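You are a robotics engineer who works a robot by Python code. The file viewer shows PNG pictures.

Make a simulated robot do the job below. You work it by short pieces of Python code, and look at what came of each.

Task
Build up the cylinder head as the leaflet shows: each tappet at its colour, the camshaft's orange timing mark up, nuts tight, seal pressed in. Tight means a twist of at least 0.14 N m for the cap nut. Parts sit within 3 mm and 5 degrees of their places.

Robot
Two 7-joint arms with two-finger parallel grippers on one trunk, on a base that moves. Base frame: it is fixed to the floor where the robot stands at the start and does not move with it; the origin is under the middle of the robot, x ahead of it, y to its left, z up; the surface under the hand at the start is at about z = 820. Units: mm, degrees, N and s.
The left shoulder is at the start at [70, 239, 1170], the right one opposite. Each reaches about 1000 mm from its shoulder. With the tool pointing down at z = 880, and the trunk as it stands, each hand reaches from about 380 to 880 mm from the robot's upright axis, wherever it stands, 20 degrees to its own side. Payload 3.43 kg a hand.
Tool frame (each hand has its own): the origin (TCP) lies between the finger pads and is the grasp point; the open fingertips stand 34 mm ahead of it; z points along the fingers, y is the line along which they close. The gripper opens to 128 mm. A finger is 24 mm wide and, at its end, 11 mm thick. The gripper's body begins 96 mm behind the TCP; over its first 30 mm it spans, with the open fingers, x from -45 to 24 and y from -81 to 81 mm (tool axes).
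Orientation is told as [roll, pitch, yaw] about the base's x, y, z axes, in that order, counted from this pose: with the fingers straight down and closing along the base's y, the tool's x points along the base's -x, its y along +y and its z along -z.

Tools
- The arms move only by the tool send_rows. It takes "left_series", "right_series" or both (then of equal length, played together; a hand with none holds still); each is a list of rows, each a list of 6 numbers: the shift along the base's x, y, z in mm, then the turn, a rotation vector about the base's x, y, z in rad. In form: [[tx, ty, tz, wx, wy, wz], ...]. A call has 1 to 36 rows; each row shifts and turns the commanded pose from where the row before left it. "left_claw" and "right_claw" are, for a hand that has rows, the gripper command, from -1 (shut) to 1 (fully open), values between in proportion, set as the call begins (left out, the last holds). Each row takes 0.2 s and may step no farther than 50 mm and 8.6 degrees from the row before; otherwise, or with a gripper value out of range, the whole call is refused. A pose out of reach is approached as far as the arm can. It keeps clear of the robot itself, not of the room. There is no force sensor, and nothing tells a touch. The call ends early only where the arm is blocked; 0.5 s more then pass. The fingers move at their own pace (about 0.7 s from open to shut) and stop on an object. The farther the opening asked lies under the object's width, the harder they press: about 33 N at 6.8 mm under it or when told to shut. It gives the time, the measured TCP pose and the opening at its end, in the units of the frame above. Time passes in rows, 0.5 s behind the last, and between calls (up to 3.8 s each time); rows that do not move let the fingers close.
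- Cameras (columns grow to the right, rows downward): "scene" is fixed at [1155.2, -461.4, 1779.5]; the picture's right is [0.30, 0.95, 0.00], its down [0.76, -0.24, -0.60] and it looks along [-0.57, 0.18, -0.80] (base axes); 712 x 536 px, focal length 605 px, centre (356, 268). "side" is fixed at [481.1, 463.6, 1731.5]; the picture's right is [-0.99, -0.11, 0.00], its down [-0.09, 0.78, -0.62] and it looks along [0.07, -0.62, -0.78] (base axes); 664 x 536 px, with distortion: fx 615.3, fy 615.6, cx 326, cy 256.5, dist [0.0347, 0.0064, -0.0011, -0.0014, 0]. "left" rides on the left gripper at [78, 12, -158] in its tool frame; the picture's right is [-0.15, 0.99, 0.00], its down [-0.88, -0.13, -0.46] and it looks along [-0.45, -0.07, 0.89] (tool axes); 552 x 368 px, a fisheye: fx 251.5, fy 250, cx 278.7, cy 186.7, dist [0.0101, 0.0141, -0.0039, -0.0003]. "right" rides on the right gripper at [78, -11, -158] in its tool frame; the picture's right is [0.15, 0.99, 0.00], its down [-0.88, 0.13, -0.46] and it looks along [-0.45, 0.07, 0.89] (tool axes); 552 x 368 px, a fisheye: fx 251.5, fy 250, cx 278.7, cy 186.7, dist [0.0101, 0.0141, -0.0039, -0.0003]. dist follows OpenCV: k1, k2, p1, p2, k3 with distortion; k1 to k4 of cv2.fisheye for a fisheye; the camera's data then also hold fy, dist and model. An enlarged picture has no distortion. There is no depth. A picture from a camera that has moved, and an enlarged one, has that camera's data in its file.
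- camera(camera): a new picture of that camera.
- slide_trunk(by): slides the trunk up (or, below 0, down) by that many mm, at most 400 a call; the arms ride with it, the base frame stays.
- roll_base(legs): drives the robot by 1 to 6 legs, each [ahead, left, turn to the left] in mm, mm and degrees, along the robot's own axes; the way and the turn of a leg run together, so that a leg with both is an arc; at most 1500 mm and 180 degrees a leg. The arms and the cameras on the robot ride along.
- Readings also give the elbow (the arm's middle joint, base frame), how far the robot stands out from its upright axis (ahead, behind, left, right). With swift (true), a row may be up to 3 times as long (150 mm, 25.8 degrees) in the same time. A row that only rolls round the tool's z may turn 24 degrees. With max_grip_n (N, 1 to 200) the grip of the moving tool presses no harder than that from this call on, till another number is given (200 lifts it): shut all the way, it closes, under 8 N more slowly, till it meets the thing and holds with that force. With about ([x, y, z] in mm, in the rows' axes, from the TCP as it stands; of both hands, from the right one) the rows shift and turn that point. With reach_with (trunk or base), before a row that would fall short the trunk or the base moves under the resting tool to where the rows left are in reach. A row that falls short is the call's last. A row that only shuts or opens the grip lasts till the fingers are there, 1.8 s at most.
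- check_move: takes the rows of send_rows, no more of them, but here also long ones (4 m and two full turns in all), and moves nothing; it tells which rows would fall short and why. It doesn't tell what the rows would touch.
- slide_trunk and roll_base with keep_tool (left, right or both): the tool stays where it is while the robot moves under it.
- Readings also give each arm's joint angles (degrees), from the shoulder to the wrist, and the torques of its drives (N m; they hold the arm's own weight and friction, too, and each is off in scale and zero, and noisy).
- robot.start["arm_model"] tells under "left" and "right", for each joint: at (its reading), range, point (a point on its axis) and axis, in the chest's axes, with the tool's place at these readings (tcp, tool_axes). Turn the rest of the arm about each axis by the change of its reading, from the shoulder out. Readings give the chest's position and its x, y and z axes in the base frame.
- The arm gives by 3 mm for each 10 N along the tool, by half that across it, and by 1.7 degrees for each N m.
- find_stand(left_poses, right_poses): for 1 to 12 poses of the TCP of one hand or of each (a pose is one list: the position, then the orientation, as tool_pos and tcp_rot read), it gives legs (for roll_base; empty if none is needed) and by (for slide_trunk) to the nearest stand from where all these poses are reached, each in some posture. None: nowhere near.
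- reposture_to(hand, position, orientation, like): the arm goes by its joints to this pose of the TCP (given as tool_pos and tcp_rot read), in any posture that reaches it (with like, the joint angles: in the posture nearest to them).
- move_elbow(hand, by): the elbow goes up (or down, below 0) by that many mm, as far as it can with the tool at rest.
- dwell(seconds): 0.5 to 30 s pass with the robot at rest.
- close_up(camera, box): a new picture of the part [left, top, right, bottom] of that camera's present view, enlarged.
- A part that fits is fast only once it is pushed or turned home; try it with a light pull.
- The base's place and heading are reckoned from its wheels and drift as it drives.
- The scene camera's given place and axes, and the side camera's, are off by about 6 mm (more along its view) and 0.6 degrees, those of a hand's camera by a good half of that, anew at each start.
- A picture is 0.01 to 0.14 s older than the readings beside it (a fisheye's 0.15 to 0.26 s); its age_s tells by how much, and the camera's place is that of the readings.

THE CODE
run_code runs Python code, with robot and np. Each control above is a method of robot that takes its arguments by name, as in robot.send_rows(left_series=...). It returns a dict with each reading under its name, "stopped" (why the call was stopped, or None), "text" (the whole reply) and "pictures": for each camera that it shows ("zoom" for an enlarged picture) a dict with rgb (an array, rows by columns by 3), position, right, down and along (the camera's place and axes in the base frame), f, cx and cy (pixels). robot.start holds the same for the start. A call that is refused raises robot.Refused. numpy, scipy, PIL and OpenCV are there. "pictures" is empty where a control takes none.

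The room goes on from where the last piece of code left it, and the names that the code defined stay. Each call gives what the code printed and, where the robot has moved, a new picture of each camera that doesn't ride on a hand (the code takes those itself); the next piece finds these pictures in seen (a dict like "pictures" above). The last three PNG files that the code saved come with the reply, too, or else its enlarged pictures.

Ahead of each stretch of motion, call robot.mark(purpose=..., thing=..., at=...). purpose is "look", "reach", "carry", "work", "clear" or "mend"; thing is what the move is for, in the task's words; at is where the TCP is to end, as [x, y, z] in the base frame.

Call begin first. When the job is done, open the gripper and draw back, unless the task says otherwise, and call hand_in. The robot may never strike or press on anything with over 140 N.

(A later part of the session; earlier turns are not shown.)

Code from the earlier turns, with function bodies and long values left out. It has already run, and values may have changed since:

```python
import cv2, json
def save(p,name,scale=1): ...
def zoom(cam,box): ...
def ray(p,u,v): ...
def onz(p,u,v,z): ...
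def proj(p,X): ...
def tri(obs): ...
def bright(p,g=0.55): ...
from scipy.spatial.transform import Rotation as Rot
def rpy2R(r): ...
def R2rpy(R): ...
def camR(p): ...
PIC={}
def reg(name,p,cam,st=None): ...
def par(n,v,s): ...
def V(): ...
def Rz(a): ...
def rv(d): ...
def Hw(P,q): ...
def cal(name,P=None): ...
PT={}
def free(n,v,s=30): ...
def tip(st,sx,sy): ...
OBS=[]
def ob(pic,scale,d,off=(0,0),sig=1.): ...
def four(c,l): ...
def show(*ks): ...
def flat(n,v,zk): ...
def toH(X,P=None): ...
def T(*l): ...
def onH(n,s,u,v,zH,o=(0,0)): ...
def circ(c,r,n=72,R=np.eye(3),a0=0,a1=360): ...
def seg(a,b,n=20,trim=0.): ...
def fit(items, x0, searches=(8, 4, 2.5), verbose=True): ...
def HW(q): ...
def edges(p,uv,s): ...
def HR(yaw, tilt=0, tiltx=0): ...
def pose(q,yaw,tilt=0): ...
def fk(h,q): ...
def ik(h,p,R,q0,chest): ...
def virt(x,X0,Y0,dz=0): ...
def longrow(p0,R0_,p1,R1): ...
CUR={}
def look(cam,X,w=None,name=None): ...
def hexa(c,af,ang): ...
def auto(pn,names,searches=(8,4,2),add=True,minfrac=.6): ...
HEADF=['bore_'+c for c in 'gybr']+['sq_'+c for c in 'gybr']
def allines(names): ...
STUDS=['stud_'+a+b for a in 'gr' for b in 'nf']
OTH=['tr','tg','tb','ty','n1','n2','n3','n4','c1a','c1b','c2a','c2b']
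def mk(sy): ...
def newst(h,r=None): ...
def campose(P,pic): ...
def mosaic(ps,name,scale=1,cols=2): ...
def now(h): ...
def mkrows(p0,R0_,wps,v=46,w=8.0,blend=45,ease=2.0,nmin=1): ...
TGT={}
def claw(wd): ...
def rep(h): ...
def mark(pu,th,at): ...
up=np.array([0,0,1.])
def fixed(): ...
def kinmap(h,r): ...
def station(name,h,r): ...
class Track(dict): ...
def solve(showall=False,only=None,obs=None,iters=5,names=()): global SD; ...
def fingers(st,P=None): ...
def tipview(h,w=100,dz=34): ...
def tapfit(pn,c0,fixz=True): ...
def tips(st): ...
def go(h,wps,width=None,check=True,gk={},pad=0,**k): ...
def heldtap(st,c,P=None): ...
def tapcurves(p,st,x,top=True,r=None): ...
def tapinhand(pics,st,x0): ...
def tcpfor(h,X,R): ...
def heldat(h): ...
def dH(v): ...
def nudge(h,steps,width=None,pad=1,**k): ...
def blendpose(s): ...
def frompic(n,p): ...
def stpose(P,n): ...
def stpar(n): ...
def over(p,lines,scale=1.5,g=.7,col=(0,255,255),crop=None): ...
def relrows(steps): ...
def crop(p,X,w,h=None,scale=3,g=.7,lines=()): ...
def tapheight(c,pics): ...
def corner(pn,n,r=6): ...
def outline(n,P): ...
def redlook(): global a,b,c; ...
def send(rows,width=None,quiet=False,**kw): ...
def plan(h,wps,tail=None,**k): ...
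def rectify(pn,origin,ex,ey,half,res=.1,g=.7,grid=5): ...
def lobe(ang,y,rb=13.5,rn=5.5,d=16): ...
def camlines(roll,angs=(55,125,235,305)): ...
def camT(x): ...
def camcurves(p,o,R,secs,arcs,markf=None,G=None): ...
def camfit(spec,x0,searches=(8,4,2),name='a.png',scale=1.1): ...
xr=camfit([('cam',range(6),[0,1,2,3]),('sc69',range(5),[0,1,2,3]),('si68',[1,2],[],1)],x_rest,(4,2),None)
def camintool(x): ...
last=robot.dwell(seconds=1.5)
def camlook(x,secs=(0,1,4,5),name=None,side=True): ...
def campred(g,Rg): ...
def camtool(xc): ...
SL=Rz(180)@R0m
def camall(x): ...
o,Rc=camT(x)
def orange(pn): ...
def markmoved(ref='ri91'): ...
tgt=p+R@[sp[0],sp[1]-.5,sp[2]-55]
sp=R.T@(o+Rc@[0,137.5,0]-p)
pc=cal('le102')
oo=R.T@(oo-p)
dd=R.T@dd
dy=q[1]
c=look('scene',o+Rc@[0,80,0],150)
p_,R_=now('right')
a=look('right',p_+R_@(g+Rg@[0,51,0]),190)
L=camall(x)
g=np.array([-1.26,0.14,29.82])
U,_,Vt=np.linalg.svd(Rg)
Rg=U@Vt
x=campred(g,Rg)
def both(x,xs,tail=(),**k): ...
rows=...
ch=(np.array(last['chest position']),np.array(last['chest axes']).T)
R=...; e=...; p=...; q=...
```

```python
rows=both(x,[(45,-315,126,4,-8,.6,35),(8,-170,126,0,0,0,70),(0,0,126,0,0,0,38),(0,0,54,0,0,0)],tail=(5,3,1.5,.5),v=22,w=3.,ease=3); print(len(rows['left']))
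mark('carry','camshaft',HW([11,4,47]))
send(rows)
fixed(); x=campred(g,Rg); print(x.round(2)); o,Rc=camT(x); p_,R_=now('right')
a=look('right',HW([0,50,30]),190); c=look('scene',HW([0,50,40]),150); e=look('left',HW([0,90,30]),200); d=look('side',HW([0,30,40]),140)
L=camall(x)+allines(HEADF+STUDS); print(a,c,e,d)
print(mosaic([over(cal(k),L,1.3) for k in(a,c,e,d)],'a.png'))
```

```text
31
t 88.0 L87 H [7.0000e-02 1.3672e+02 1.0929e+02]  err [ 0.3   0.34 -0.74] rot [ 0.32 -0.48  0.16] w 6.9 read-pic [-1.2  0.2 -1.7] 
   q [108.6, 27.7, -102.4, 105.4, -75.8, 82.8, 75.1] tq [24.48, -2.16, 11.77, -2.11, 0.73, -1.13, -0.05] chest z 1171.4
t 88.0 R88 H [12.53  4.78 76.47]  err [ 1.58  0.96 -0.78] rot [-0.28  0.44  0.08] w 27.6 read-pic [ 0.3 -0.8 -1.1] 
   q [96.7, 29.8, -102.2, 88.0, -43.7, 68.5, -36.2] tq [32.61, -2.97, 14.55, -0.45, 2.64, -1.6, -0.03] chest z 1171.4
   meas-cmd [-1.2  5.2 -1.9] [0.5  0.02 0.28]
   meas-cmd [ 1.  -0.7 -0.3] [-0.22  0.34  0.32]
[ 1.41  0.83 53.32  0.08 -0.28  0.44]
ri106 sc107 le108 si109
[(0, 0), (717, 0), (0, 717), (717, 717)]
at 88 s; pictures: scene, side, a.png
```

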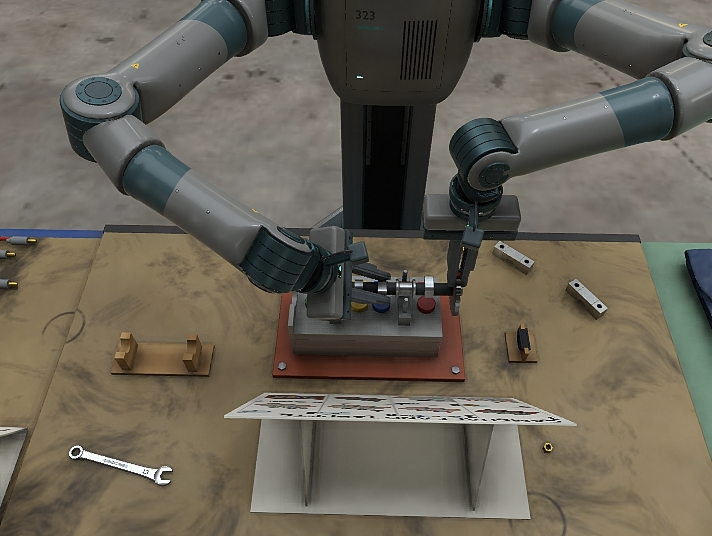

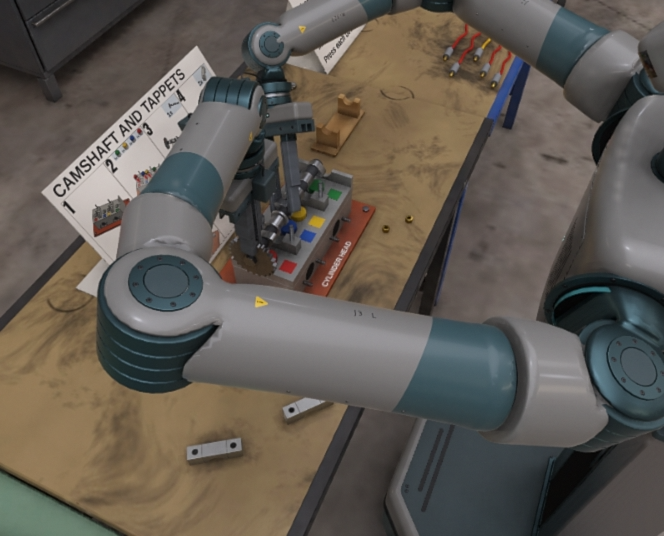

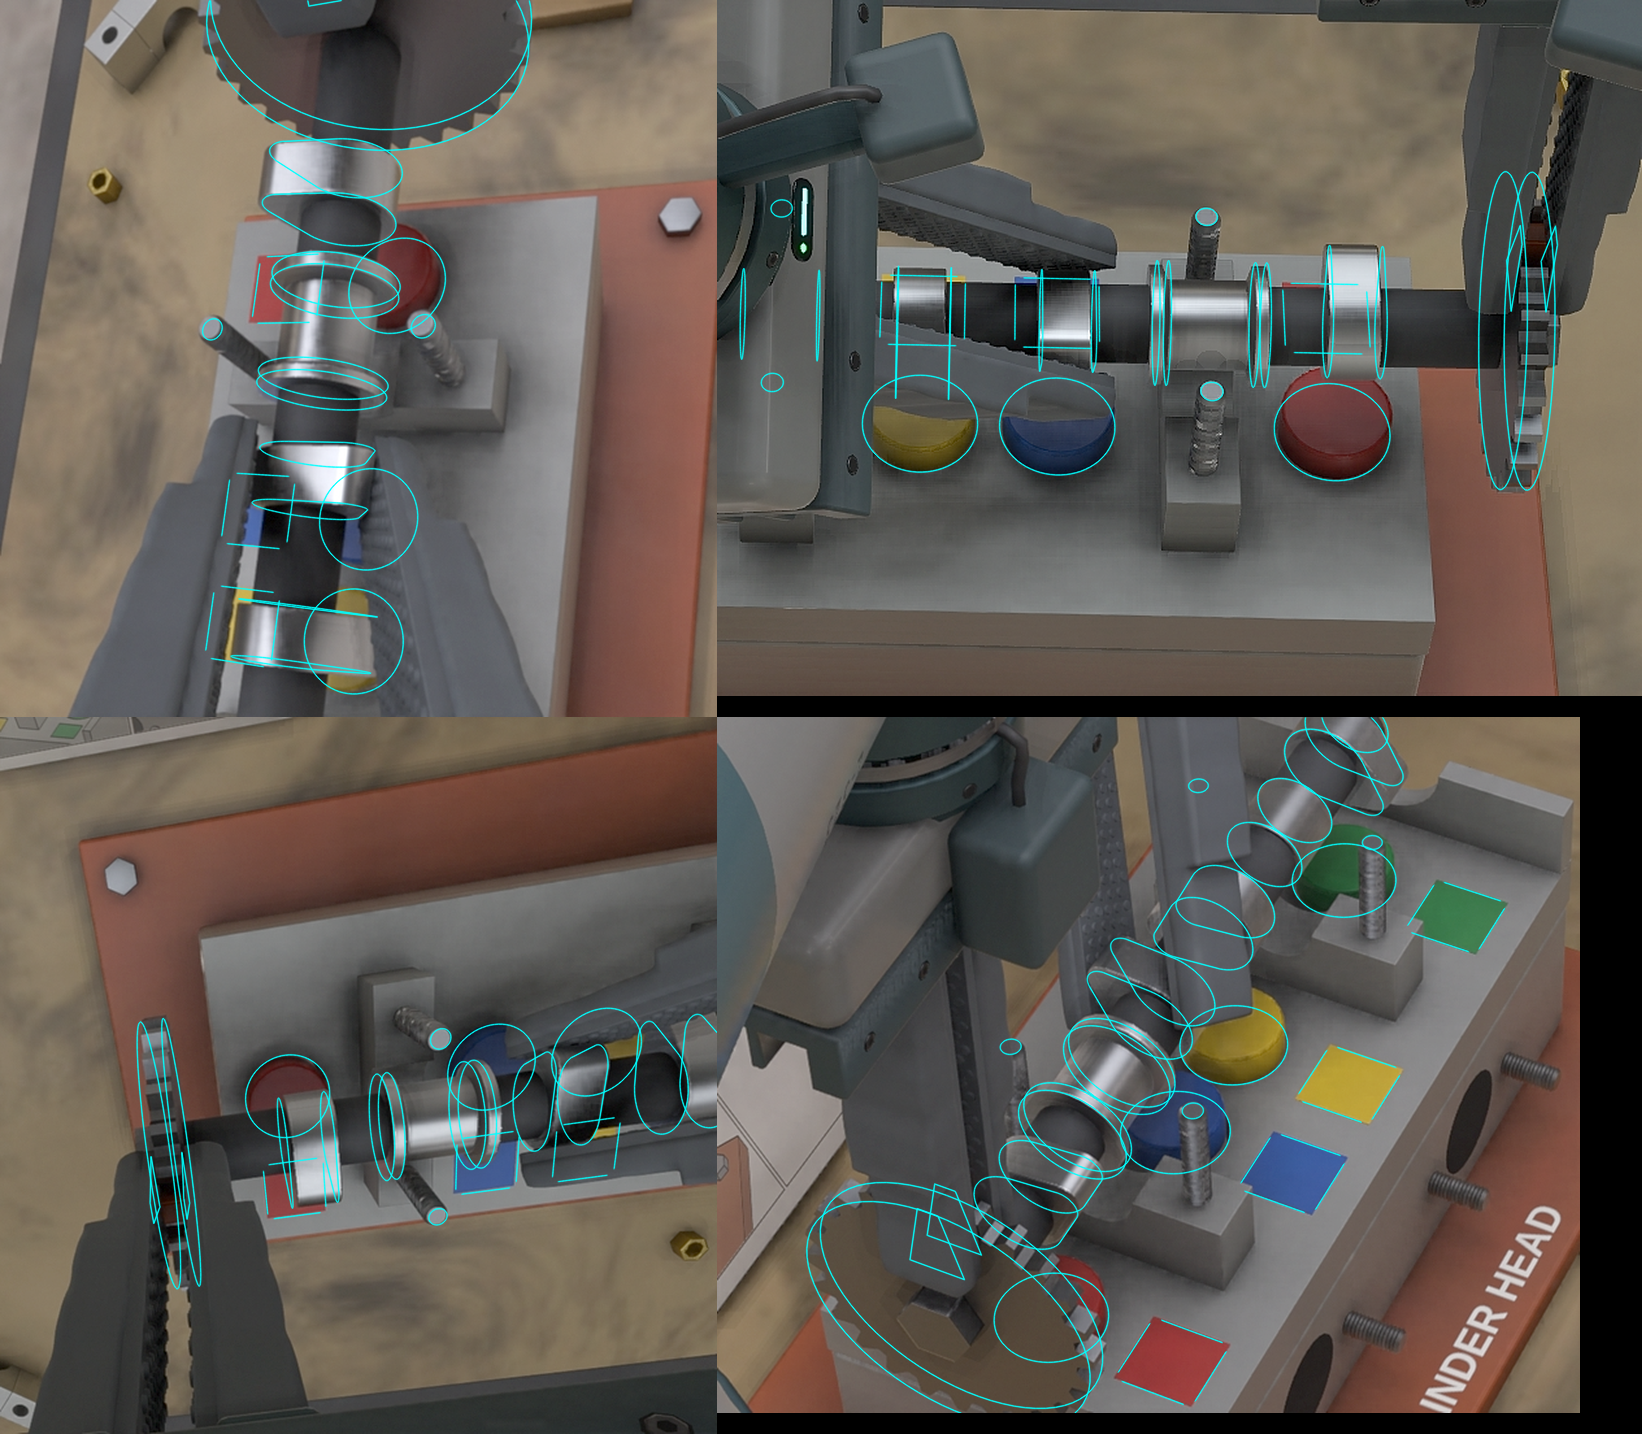

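```python
ob('ri106',1.3,{'stud_rn':(211,328),'stud_rf':(421,326),'bolt_rf':(680,215),'deck_f':(597,197),'n3':(101,181)},sig=1.)
ob('le108',1.3,{'stud_rn':(437,1216),'stud_rf':(440,1039),'bolt_rf':(121,877),'deck_f':(202,938),'n3':(692,1246)},off=(0,717),sig=1.)
solve(names=('ri106','le108'))
def hexcurves(o,R,y=149,af=17):
    q=[o+R@[af/np.sqrt(3)*np.sin(np.radians(30+60*i)),y,af/np.sqrt(3)*np.cos(np.radians(30+60*i))] for i in range(7)]
    return [seg(q[i],q[i+1],10,.15) for i in range(6)]
oo,RR=camT(xr); hx=fit([(cal('si68'),lambda v:hexcurves(oo,RR@rv([0,v[2],0]),v[0],v[1]))],[149,17,0],(5,3,2))
def camfit2(spec,hexpic,x0,searches=(4,3,2),name='a.png',scale=1.):
    its=[(cal(n),lambda x,p=cal(n),a=a:camcurves(p,*camT(x),*a)) for n,*a in spec]
    if hexpic: its.append((cal(hexpic),lambda x:hexcurves(camT(x)[0],camT(x)[1]@rv([0,hx[2],0]),hx[0],hx[1])))
    x=fit(its,x0,searches)
    if name: mosaic([over(p,f(x),scale) for p,f in its],name,cols=2)
    return x
x=camfit2([('ri106',[3,4,5],[0,3]),('sc107',[3,4,5],[0,1,2,3]),('le108',[4,5],[1,3])],'si109',campred(g,Rg))
g,Rg=camintool(x); print('lobe in tool',g.round(2),'axis in tool',Rg[:,1].round(4),'mark dir',Rg[:,2].round(3))
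```

```text
rms 13.42 of 357 outliers [('L_cam', 'tb', [-1.1, 2.5]), ('le108', 'n3', [-347.0, 90.1])]
   ri106 5 rms 0.45
   le108 5 rms 113.37
  fit [148.86  19.39  -1.63] n 60 med 0.27
  fit [ 1.310e+00 -5.000e-02  5.186e+01 -8.000e-02  7.100e-01  2.020e+00] n 498 med 0.34
lobe in tool [-2.48  0.12 30.58] axis in tool [ 0.8477 -0.0043  0.5305] mark dir [ 0.484 -0.405 -0.776]
at 88 s; pictures: a.png
```

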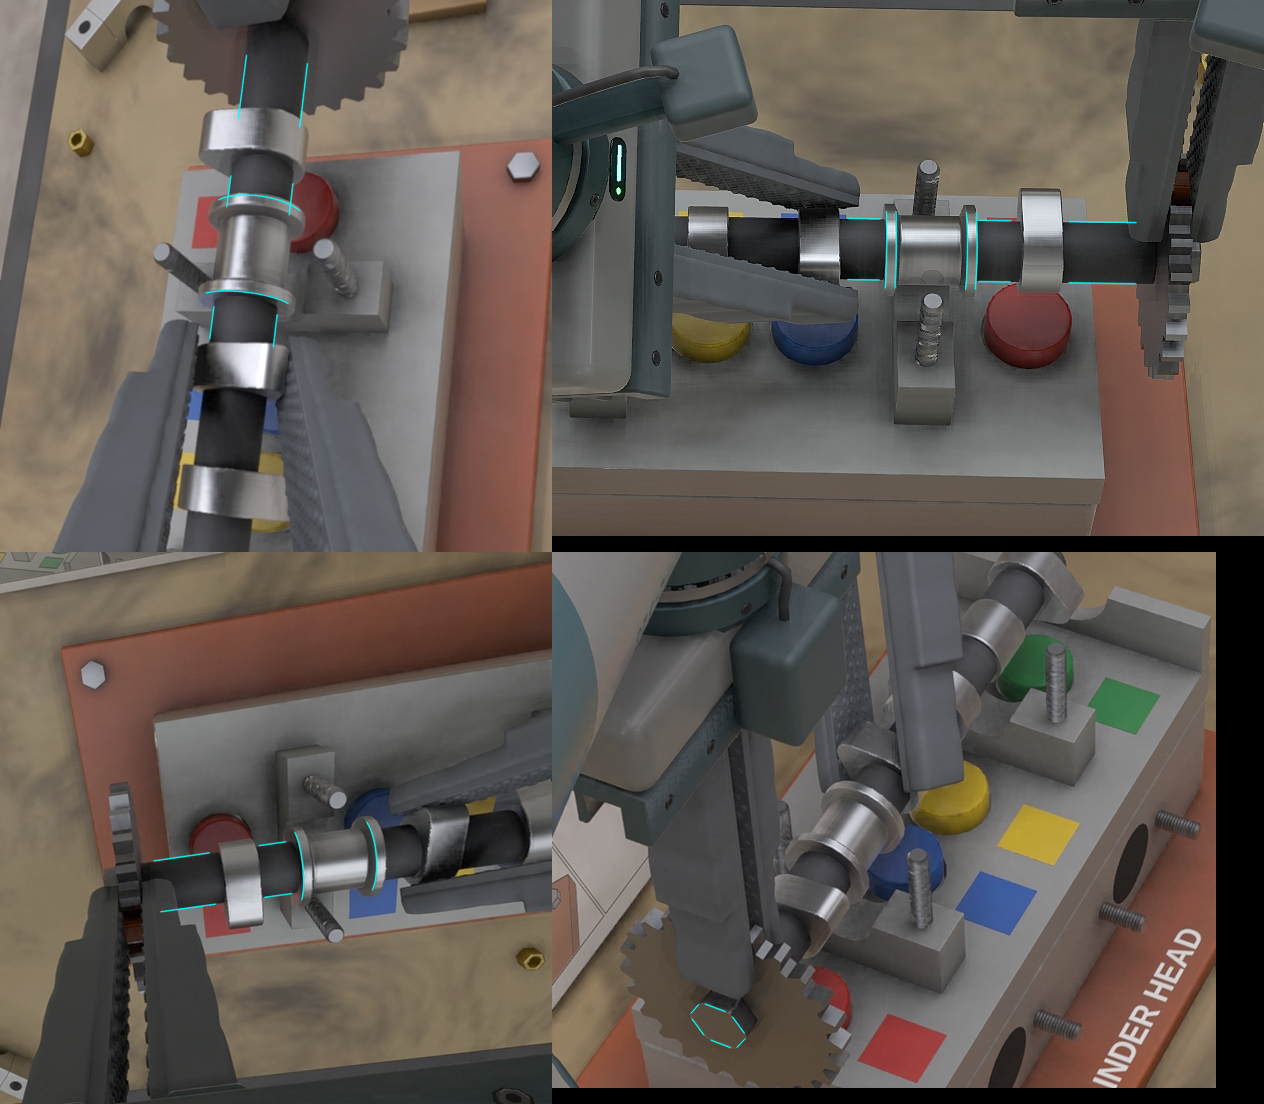

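```python
for i,o_ in enumerate(OBS):
    if o_[0]=='le108' and o_[1]=='n3': OBS[i]=(o_[0],'n2',*o_[2:])
solve(names=('ri106','le108'),iters=8)
x=camfit2([('ri106',[3,4,5],[0,3]),('sc107',[3,4,5],[0,1,2,3]),('le108',[4,5],[1,3])],'si109',x,name=None)
g,Rg=camintool(x); print('lobe in tool',g.round(2),'axis in tool',Rg[:,1].round(4),'mark dir',Rg[:,2].round(3))
o,Rc=camT(x); p,R=now('left'); print('sprocket centre in left tool',(R.T@(o+Rc@[0,137.5,0]-p)).round(2),Rot.from_matrix(R.T@Rc@SL).as_rotvec(degrees=True).round(2))
p,R=now('right')
for sx in(1,-1):
    for yy in(14,19,25): print('lower finger corner rel. axis',(Rc.T@(p+R@[sx*12,yy,34]-o)).round(1))
mosaic([over(cal('si109'),camall(x),1.5)],'a.png')
```

```text
rms 0.46 of 357 outliers [('L_cam', 'tb', [-1.0, 2.3]), ('le108', 'n2', [1.8, 3.3])]
   ri106 5 rms 0.46
   le108 5 rms 1.23
  fit [ 1.36 -0.08 52.02 -0.06  0.64  1.98] n 498 med 0.35
lobe in tool [-2.42  0.11 30.45] axis in tool [ 0.847  -0.0043  0.5316] mark dir [ 0.485 -0.405 -0.775]
sprocket centre in left tool [ 0.93 -0.16 56.07] [ 0.23 -2.42  0.15]
lower finger corner rel. axis [14.6 33.  -1.4]
lower finger corner rel. axis [19.2 33.  -3.4]
lower finger corner rel. axis [24.7 33.  -5.9]
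lower finger corner rel. axis [  9.4  12.7 -13. ]
lower finger corner rel. axis [ 14.   12.7 -15.1]
lower finger corner rel. axis [ 19.4  12.7 -17.5]
at 88 s; pictures: a.png
```

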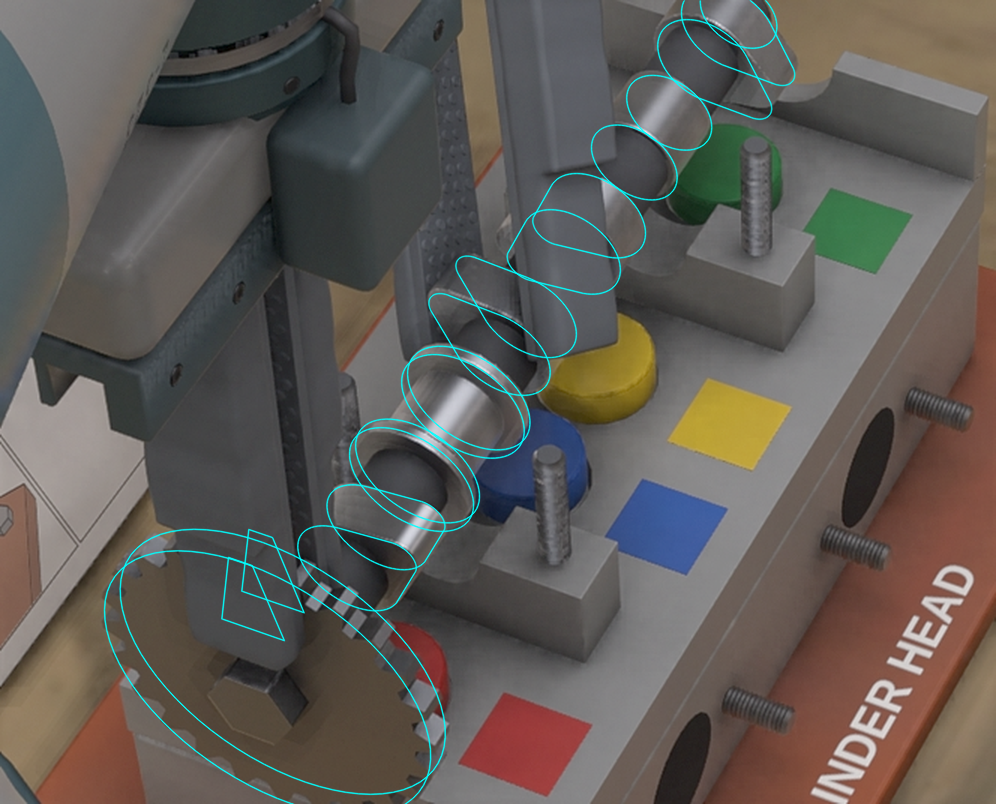

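```python
send(both(x,[(0,0,35.5,0,0,.8)],tail=(2.5,1.5),v=5,w=.5,ease=1))
def camcheck(name='a.png'):
    global x,g,Rg
    fixed(); x=campred(g,Rg); c=look('scene',HW([0,70,30]),150); d=look('side',HW([0,60,30]),130); e=look('left',HW([0,90,30]),200); a=look('right',HW([0,50,30]),190)
    auto(e,['stud_rn','stud_rf'],(5,3,2),minfrac=.4); auto(a,['stud_rn','stud_rf'],(5,3,2),minfrac=.4); solve()
    x=camfit2([(a,[3,4,5],[0,3]),(c,[3,4,5],[0,1,2,3]),(e,[4,5],[1,3])],d,campred(g,Rg),(5,3,2),name=name)
    g,Rg=camintool(x); print('lobe in tool',g.round(2))
camcheck()
```

```text
t 89.6 L89 H [ -2.92 137.76  92.78]  err [-0.4   0.19  1.25] rot [ 0.16  0.39 -0.2 ] w 6.9 read-pic [-0.3 -0.4  1. ] 
   q [107.3, 28.4, -102.9, 107.3, -78.2, 80.8, 76.3] tq [25.0, -0.91, 10.88, -2.69, -0.04, -0.28, -0.02] chest z 1171.4
t 89.6 R90 H [10.18  4.57 60.08]  err [-0.98 -0.29 -0.09] rot [ 0.21  0.22 -0.24] w 27.6 read-pic [-0.8 -0.1  1. ] 
   q [95.9, 30.0, -102.9, 89.2, -45.6, 66.6, -35.8] tq [32.66, -0.91, 13.99, -1.26, 2.28, -0.67, -0.21] chest z 1171.4
   meas-cmd [-1.6  5.5 -0.3] [0.61 0.45 0.07]
   meas-cmd [ 0.2 -1.2 -0.2] [-0.03  0.56  0.04]
le112 stud_rn(-1.9,0.4|0.97) stud_rf(-2.3,1.3|0.53)
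ri113 stud_rn(1.6,0.8|0.83) stud_rf(1.7,-0.6|0.47)
rms 0.46 of 361 outliers [('L_cam', 'tb', [-1.0, 2.3]), ('le108', 'n2', [1.7, 3.2])]
  fit [-1.53 -0.09 35.84 -0.4   0.15 -0.14] n 499 med 0.48
lobe in tool [-2.22  0.12 30.38]
at 90 s; pictures: scene, side, a.png
```

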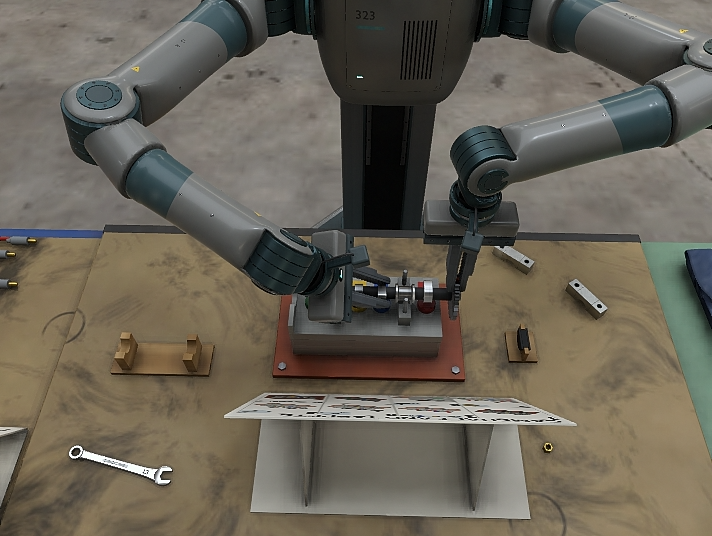

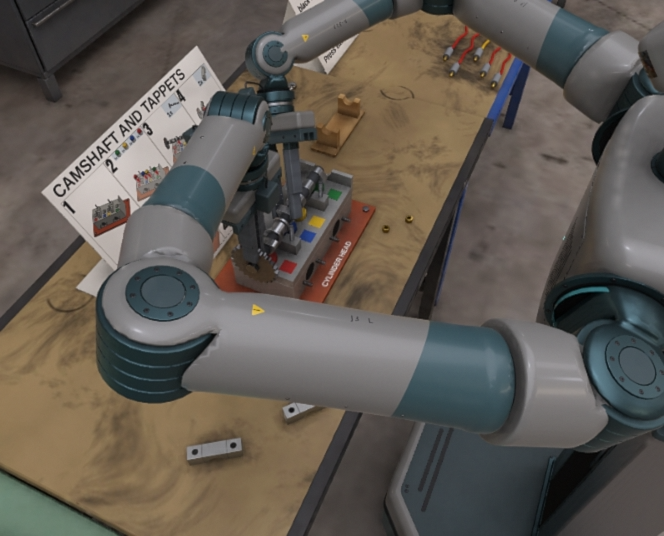

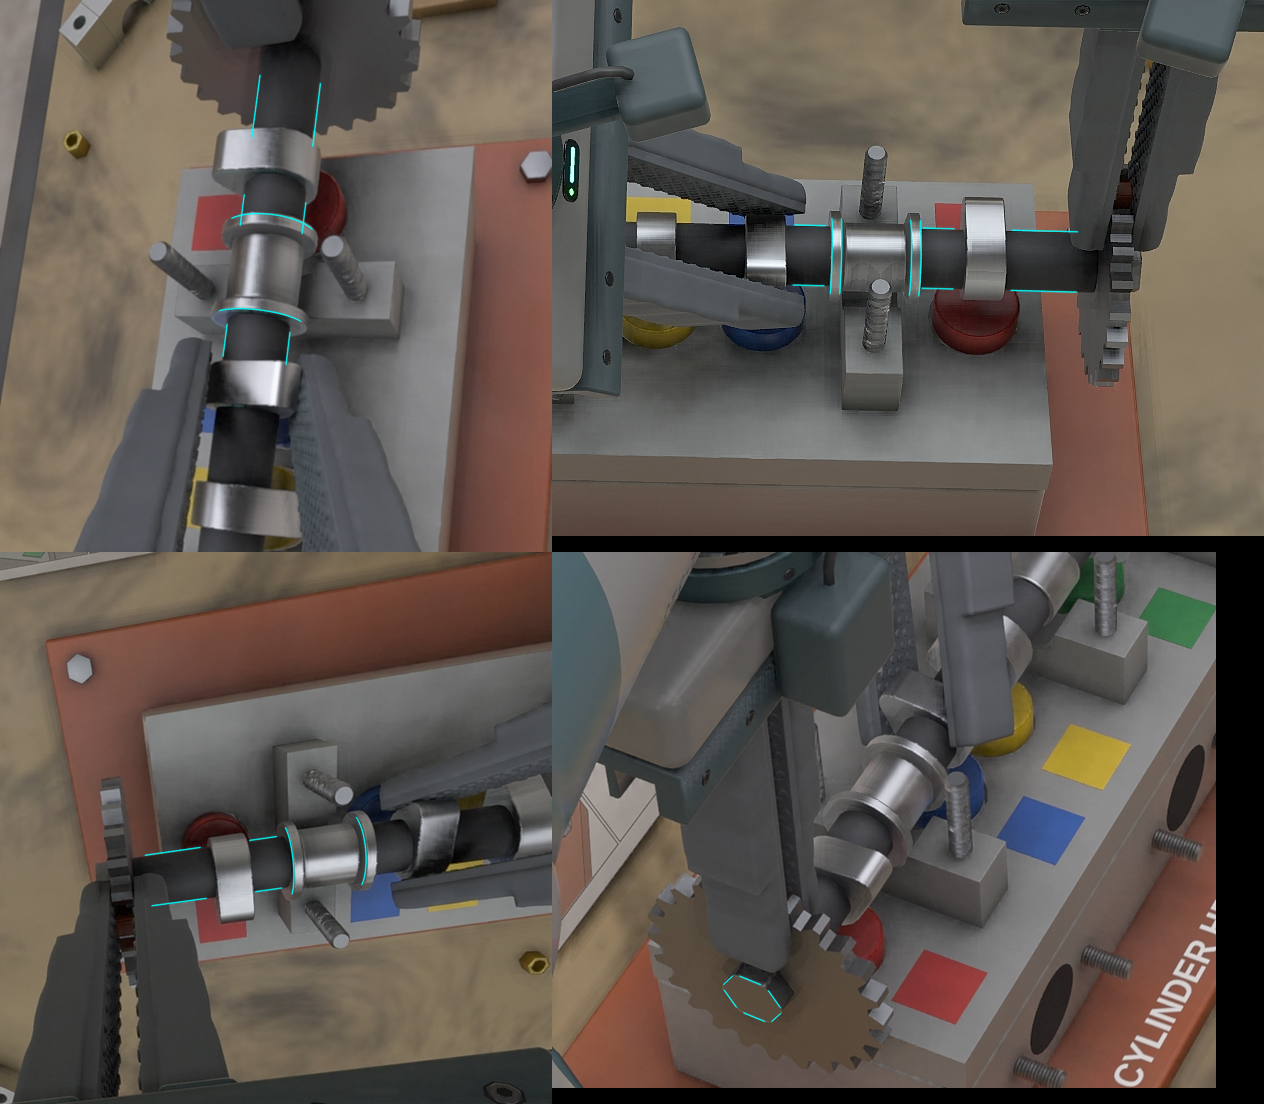

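```python
send(both(x,[(-.4,0,24.0,-.1,0,.8)],tail=(2,1.5),v=3.2,w=.5,ease=1))
camcheck()
```

```text
t 91.3 L91 H [ -1.82 137.5   81.41]  err [-0.61  0.05  0.38] rot [-0.75 -0.28  0.13] w 6.9 read-pic [-0.4  2.   0.3] 
   q [105.9, 28.7, -103.1, 106.9, -78.6, 80.0, 76.0] tq [22.69, -0.45, 9.67, -3.02, 0.24, 0.07, 0.0] chest z 1170.9
t 91.3 R92 H [11.3   5.39 51.12]  err [0.07 0.69 2.85] rot [-0.34 -0.49  0.11] w 27.6 read-pic [ 1.2 -0.8  0.5] 
   q [95.0, 29.4, -103.1, 88.1, -45.8, 67.2, -36.5] tq [29.91, -0.52, 12.34, -0.52, 1.72, -0.48, -0.2] chest z 1170.9
   meas-cmd [-2.   5.1  0.3] [-0.15  0.17  0.19]
   meas-cmd [-0.1 -0.5  2.8] [-0.36  0.1   0.11]
le116 stud_rn(0.6,0.6|0.86) stud_rf(0.1,0.9|0.64)
ri117 stud_rn(-0.8,-4.1|0.72) stud_rf(-0.2,-4.6|0.56)
rms 0.46 of 365 outliers [('L_cam', 'tb', [-1.0, 2.3]), ('le108', 'n2', [1.7, 3.1])]
  fit [ 0.54 -0.62 27.68  0.35 -1.18  0.89] n 498 med 0.31
lobe in tool [-1.66  0.07 28.97]
at 91 s; pictures: scene, side, a.png
```

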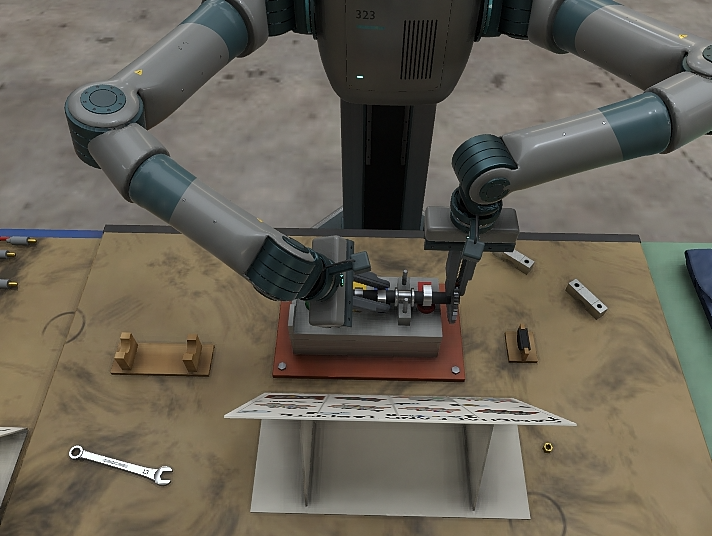

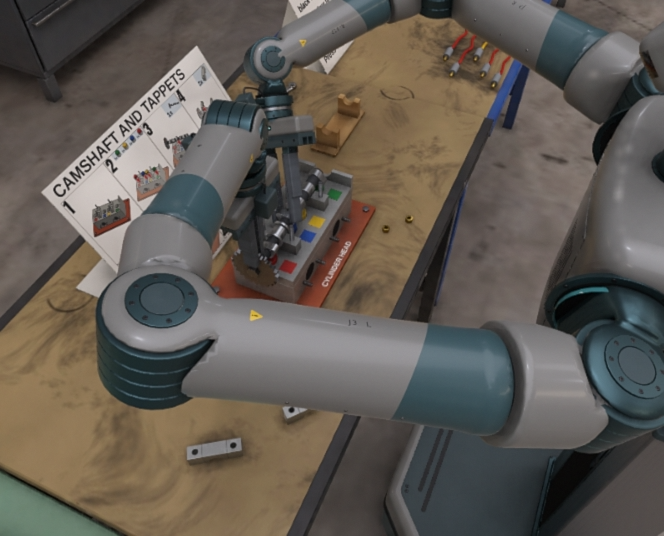

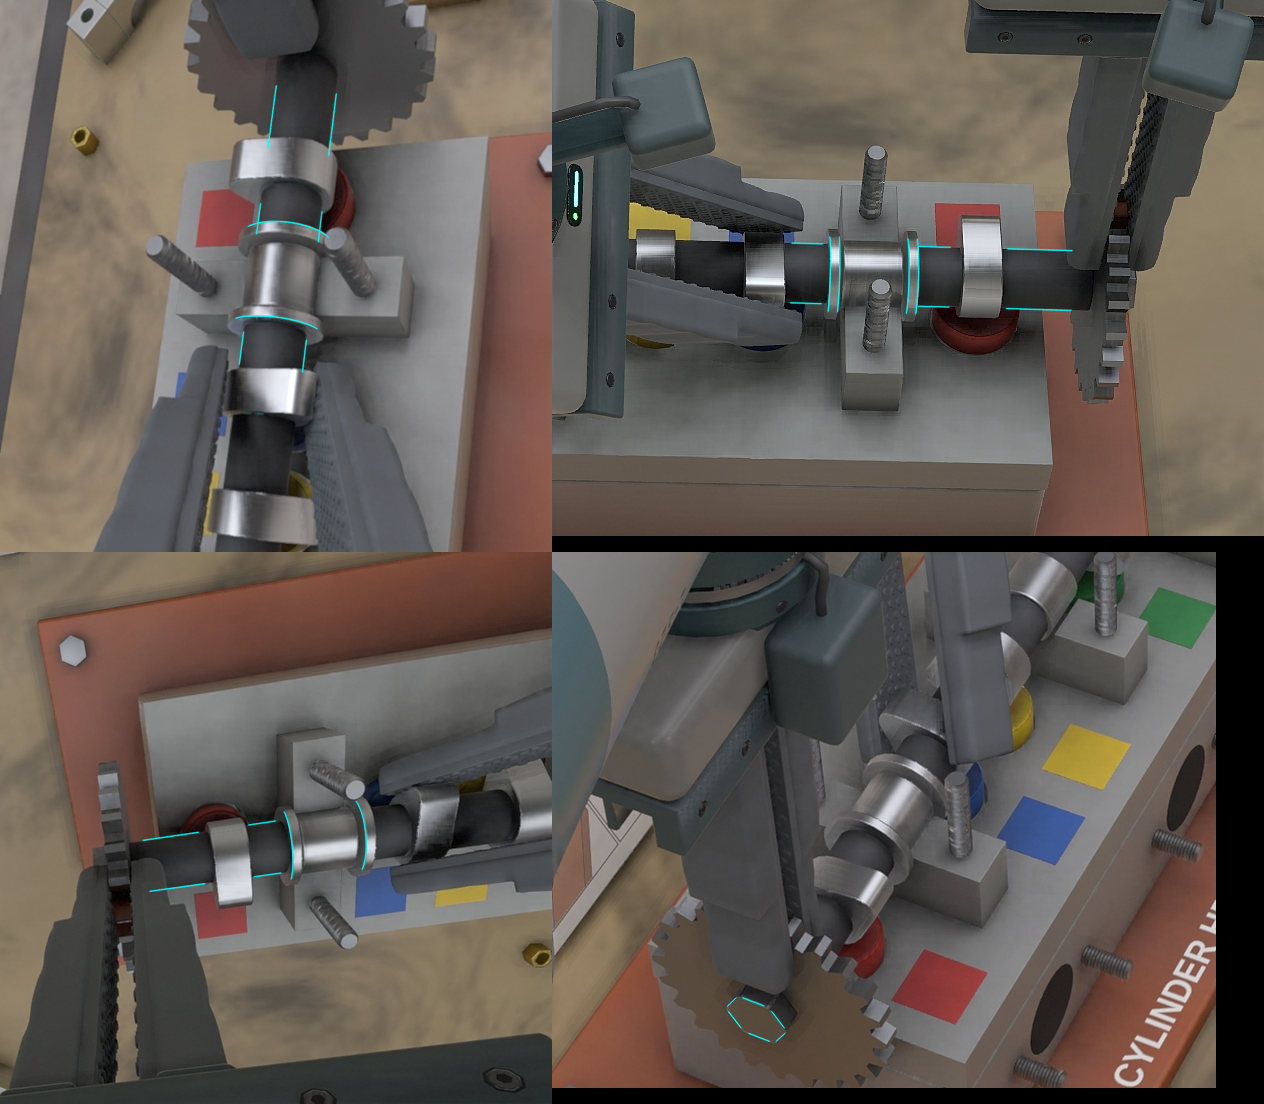

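```python
mark('clear','camshaft',HW([35,-40,110]))
send({'right':[[0.]*6]},{'right':39})
p,R=now('right')
go('right',[(p-R[:,2]*42+up*2,R)],v=12,ease=1.5)
fixed(); c=look('scene',HW([0,70,30]),150); d=look('side',HW([0,60,30]),130); e=look('left',HW([0,90,30]),200); rep('left')
auto(e,['stud_rn','stud_rf'],(5,3,2),minfrac=.4); solve()
x=camfit2([(c,[3,4,5],[0,1,2,3]),(e,[3,4,5],[1,3])],d,[0,-.5,25,0,0,.9],(5,3,2))
```

```text
t 91.8 R94 H [12.04  6.32 50.06]  err [0.85 1.63 1.88] rot [ 0.17 -0.46  0.09] w 38.6 read-pic [ 0.4 -0.3  0.2] 
   q [94.7, 29.5, -102.8, 87.9, -45.7, 67.0, -36.9] tq [25.83, -0.38, 9.18, -0.21, 0.74, -0.08, -0.1] chest z 1170.9
   meas-cmd [0.6 0.5 2. ] [0.16 0.13 0.09]
t 94.0 R96 H [ 25.83 -18.41  82.29]  err [-1.45 -2.3  -1.83] rot [-0.02  0.07  0.01] w 38.6 read-pic [-0.3 -1.7 -1.3] 
   q [96.6, 30.9, -101.2, 85.1, -44.0, 72.2, -38.3] tq [27.93, 0.8, 9.7, -0.33, 0.72, 0.01, -0.05] chest z 1170.8
   meas-cmd [-0.7 -1.8  0.1] [0.14 0.2  0.09]
t 94.0 L95 H [ -1.56 137.42  81.03]  err [-0.31 -0.02  0.09] rot [-0.02 -0.12  0.01] w 6.9 read-pic [-0.5  1.7  0.4] 
   q [106.0, 28.3, -103.3, 106.6, -78.5, 80.4, 76.0] tq [23.09, -1.11, 9.65, -0.69, 0.89, -0.16, 0.15] chest z 1170.8
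le120 stud_rn(1.1,0.7|1.00) stud_rf(1.2,0.8|0.64)
rms 0.46 of 367 outliers [('L_cam', 'tb', [-1.0, 2.3]), ('le108', 'n2', [1.7, 3.1])]
  fit [ 0.23  0.06 25.06  0.23 -0.27  1.41] n 387 med 0.26
at 94 s; pictures: scene, side, a.png
```

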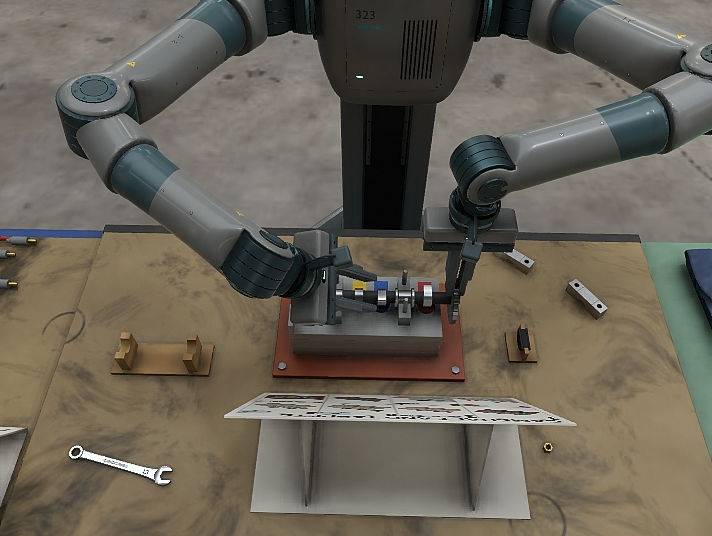

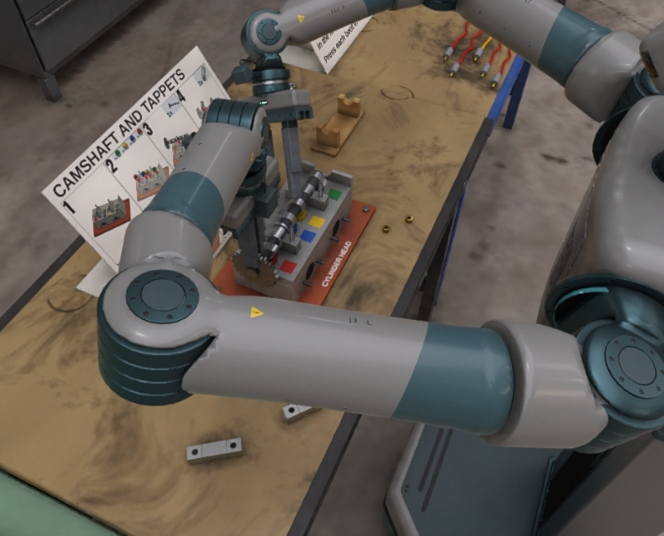

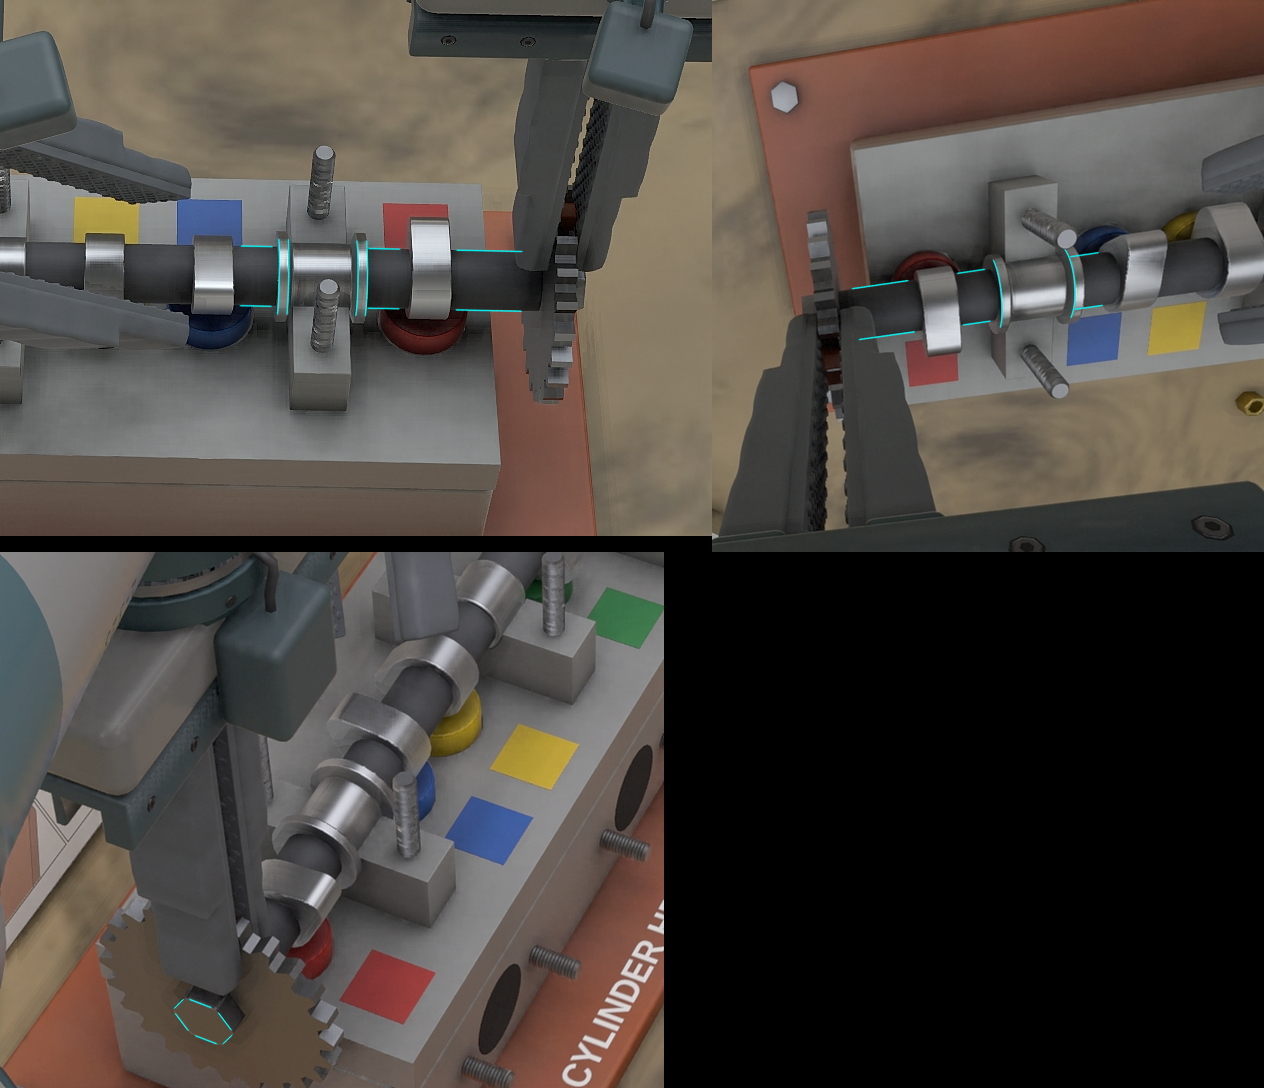

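```python
mark('clear','camshaft',HW([0,137,130]))
send({'left':[[0.]*6]},{'left':28})
fixed(); P=V(); ims=[]
for n in('n1','n2','n3','n4'):
    for cam in('scene','side'):
        k=look(cam,PT[n](P)); ims.append(rectify(k,PT[n](P),dH([1,0,0]),dH([0,-1,0]),12,.05,grid=0))
mosaic(ims,'a.png',cols=4)
```

```text
t 95.2 L97 H [ -1.38 136.01  80.78]  err [-0.15 -1.46 -0.16] rot [-0.49 -0.03  0.02] w 27.7 read-pic [ 0.8  1.4 -0.2] 
   q [105.8, 28.3, -103.2, 106.5, -78.5, 80.1, 75.9] tq [24.11, 0.08, 10.12, -2.2, 0.16, 0.27, 0.01] chest z 1170.8
   meas-cmd [-1.7  3.5 -0.2] [0.09 0.43 0.07]
at 95 s; pictures: scene, side, a.png
```

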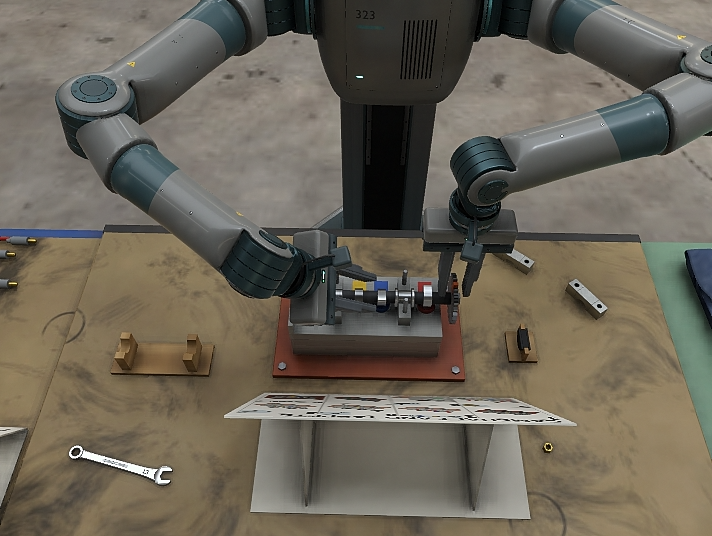

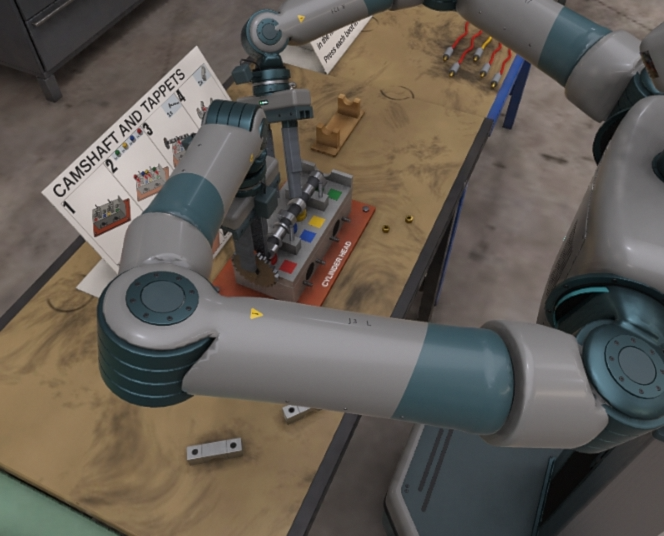

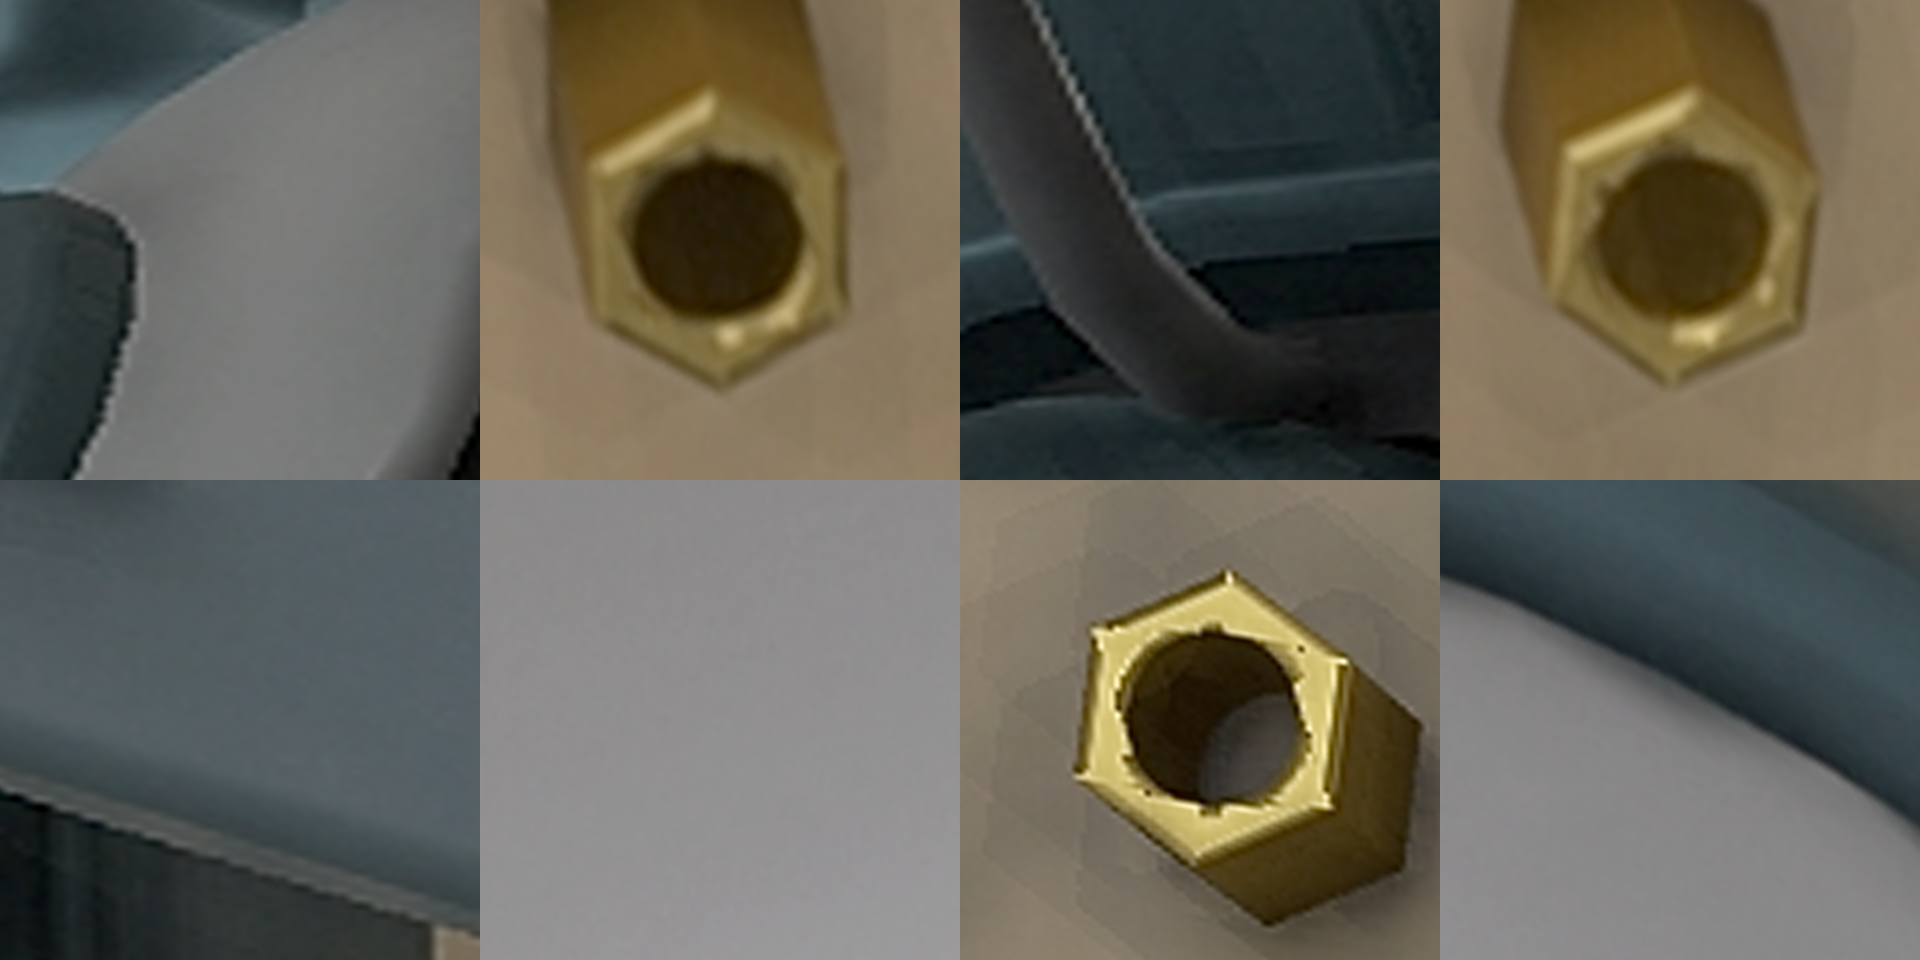

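```python
P=V(); pl=toH(now('left')[0]); pr=toH(now('right')[0]); Rr=now('right')[1]
def capof(n):
    P=V(); A_,B_=toH(PT[n+'a'](P)),toH(PT[n+'b'](P)); d=B_-A_; return (A_+B_)/2,np.degrees(np.arctan2(d[1],d[0]))+90
c1,y1=capof('c1'); n1=toH(PT['n1'](P)); print(c1,y1,n1)
NYAW={'n1':31.9,'n2':25.1,'n4':23.8}
rl=plan('left',[(HW([pl[0],pl[1],130]),HR(180),25),(HW([-110,235,110]),HR(155),60),(HW(c1+[0,0,100]),HR(y1),30),(HW(c1+[0,0,47]),None)],v=44,tail=(4,2,1))
rr=plan('right',[(HW([pr[0]+5,pr[1]-30,135]),HR(-80,18,-24),30),(HW([-100,-165,110]),HR(-15),70),(HW(n1+[0,0,110]),HR(26),30),(HW(n1+[0,0,55]),HR(31.9))],v=44,tail=(4,2,1))
N=max(len(rl),len(rr)); c=robot.check_move(left_series=rl+[[0.]*6]*(N-len(rl)),right_series=rr+[[0.]*6]*(N-len(rr))); print(len(rl),len(rr),c['text'])
assert 'every row is in reach' in c['text']
mark('reach','bearing cap',HW(c1+[0,0,18]))
send({'left':rl,'right':rr},{'left':96,'right':26})
fixed(); a=look('left',HW(c1),170); b=look('scene',HW(c1),130); c=look('scene',HW([0,20,30]),180); d=look('side',HW([0,40,30]),130)
L=allines(OTH)+fingers(CUR['left']); print(a,b,c,d)
print(mosaic([over(cal(k),L,1.3) for k in(a,b,c,d)],'a.png'))
```

```text
[-164.39808074  279.62310297  -61.06172369] 140.53430365840907 [-169.96278303 -166.74871484  -75.01366399]
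13 23 every row is in reach
t 100.2 L99 H [-164.26  280.84  -15.59]  err [ 0.14  1.22 -1.53] rot [-0.09 -0.32  0.15] w 95.8 read-pic [-1.2  2.4 -0.4] 
   q [97.5, 54.0, -108.1, 139.9, -96.8, 78.8, 46.5] tq [17.95, -0.48, 8.65, 0.9, 0.13, 0.17, 0.06] chest z 1168.5
t 100.2 R100 H [-168.73 -165.57  -21.02]  err [ 1.24  1.18 -1.  ] rot [ 0.32 -0.16 -0.1 ] w 25.6 read-pic [ 0.  -0.3  1.7] 
   q [96.2, 48.0, -107.7, 140.4, -97.9, 78.1, -119.3] tq [18.51, -1.05, 7.07, 1.25, 0.01, -0.1, 0.02] chest z 1168.5
   meas-cmd [-2.   4.6 -1.5] [ 0.21 -0.01  0.22]
   meas-cmd [ 0.4 -0.9 -0.1] [ 0.08 -0.06 -0.01]
le129 sc130 sc131 si132
[(0, 0), (717, 0), (0, 717), (925, 717)]
at 100 s; pictures: scene, side, a.png
```

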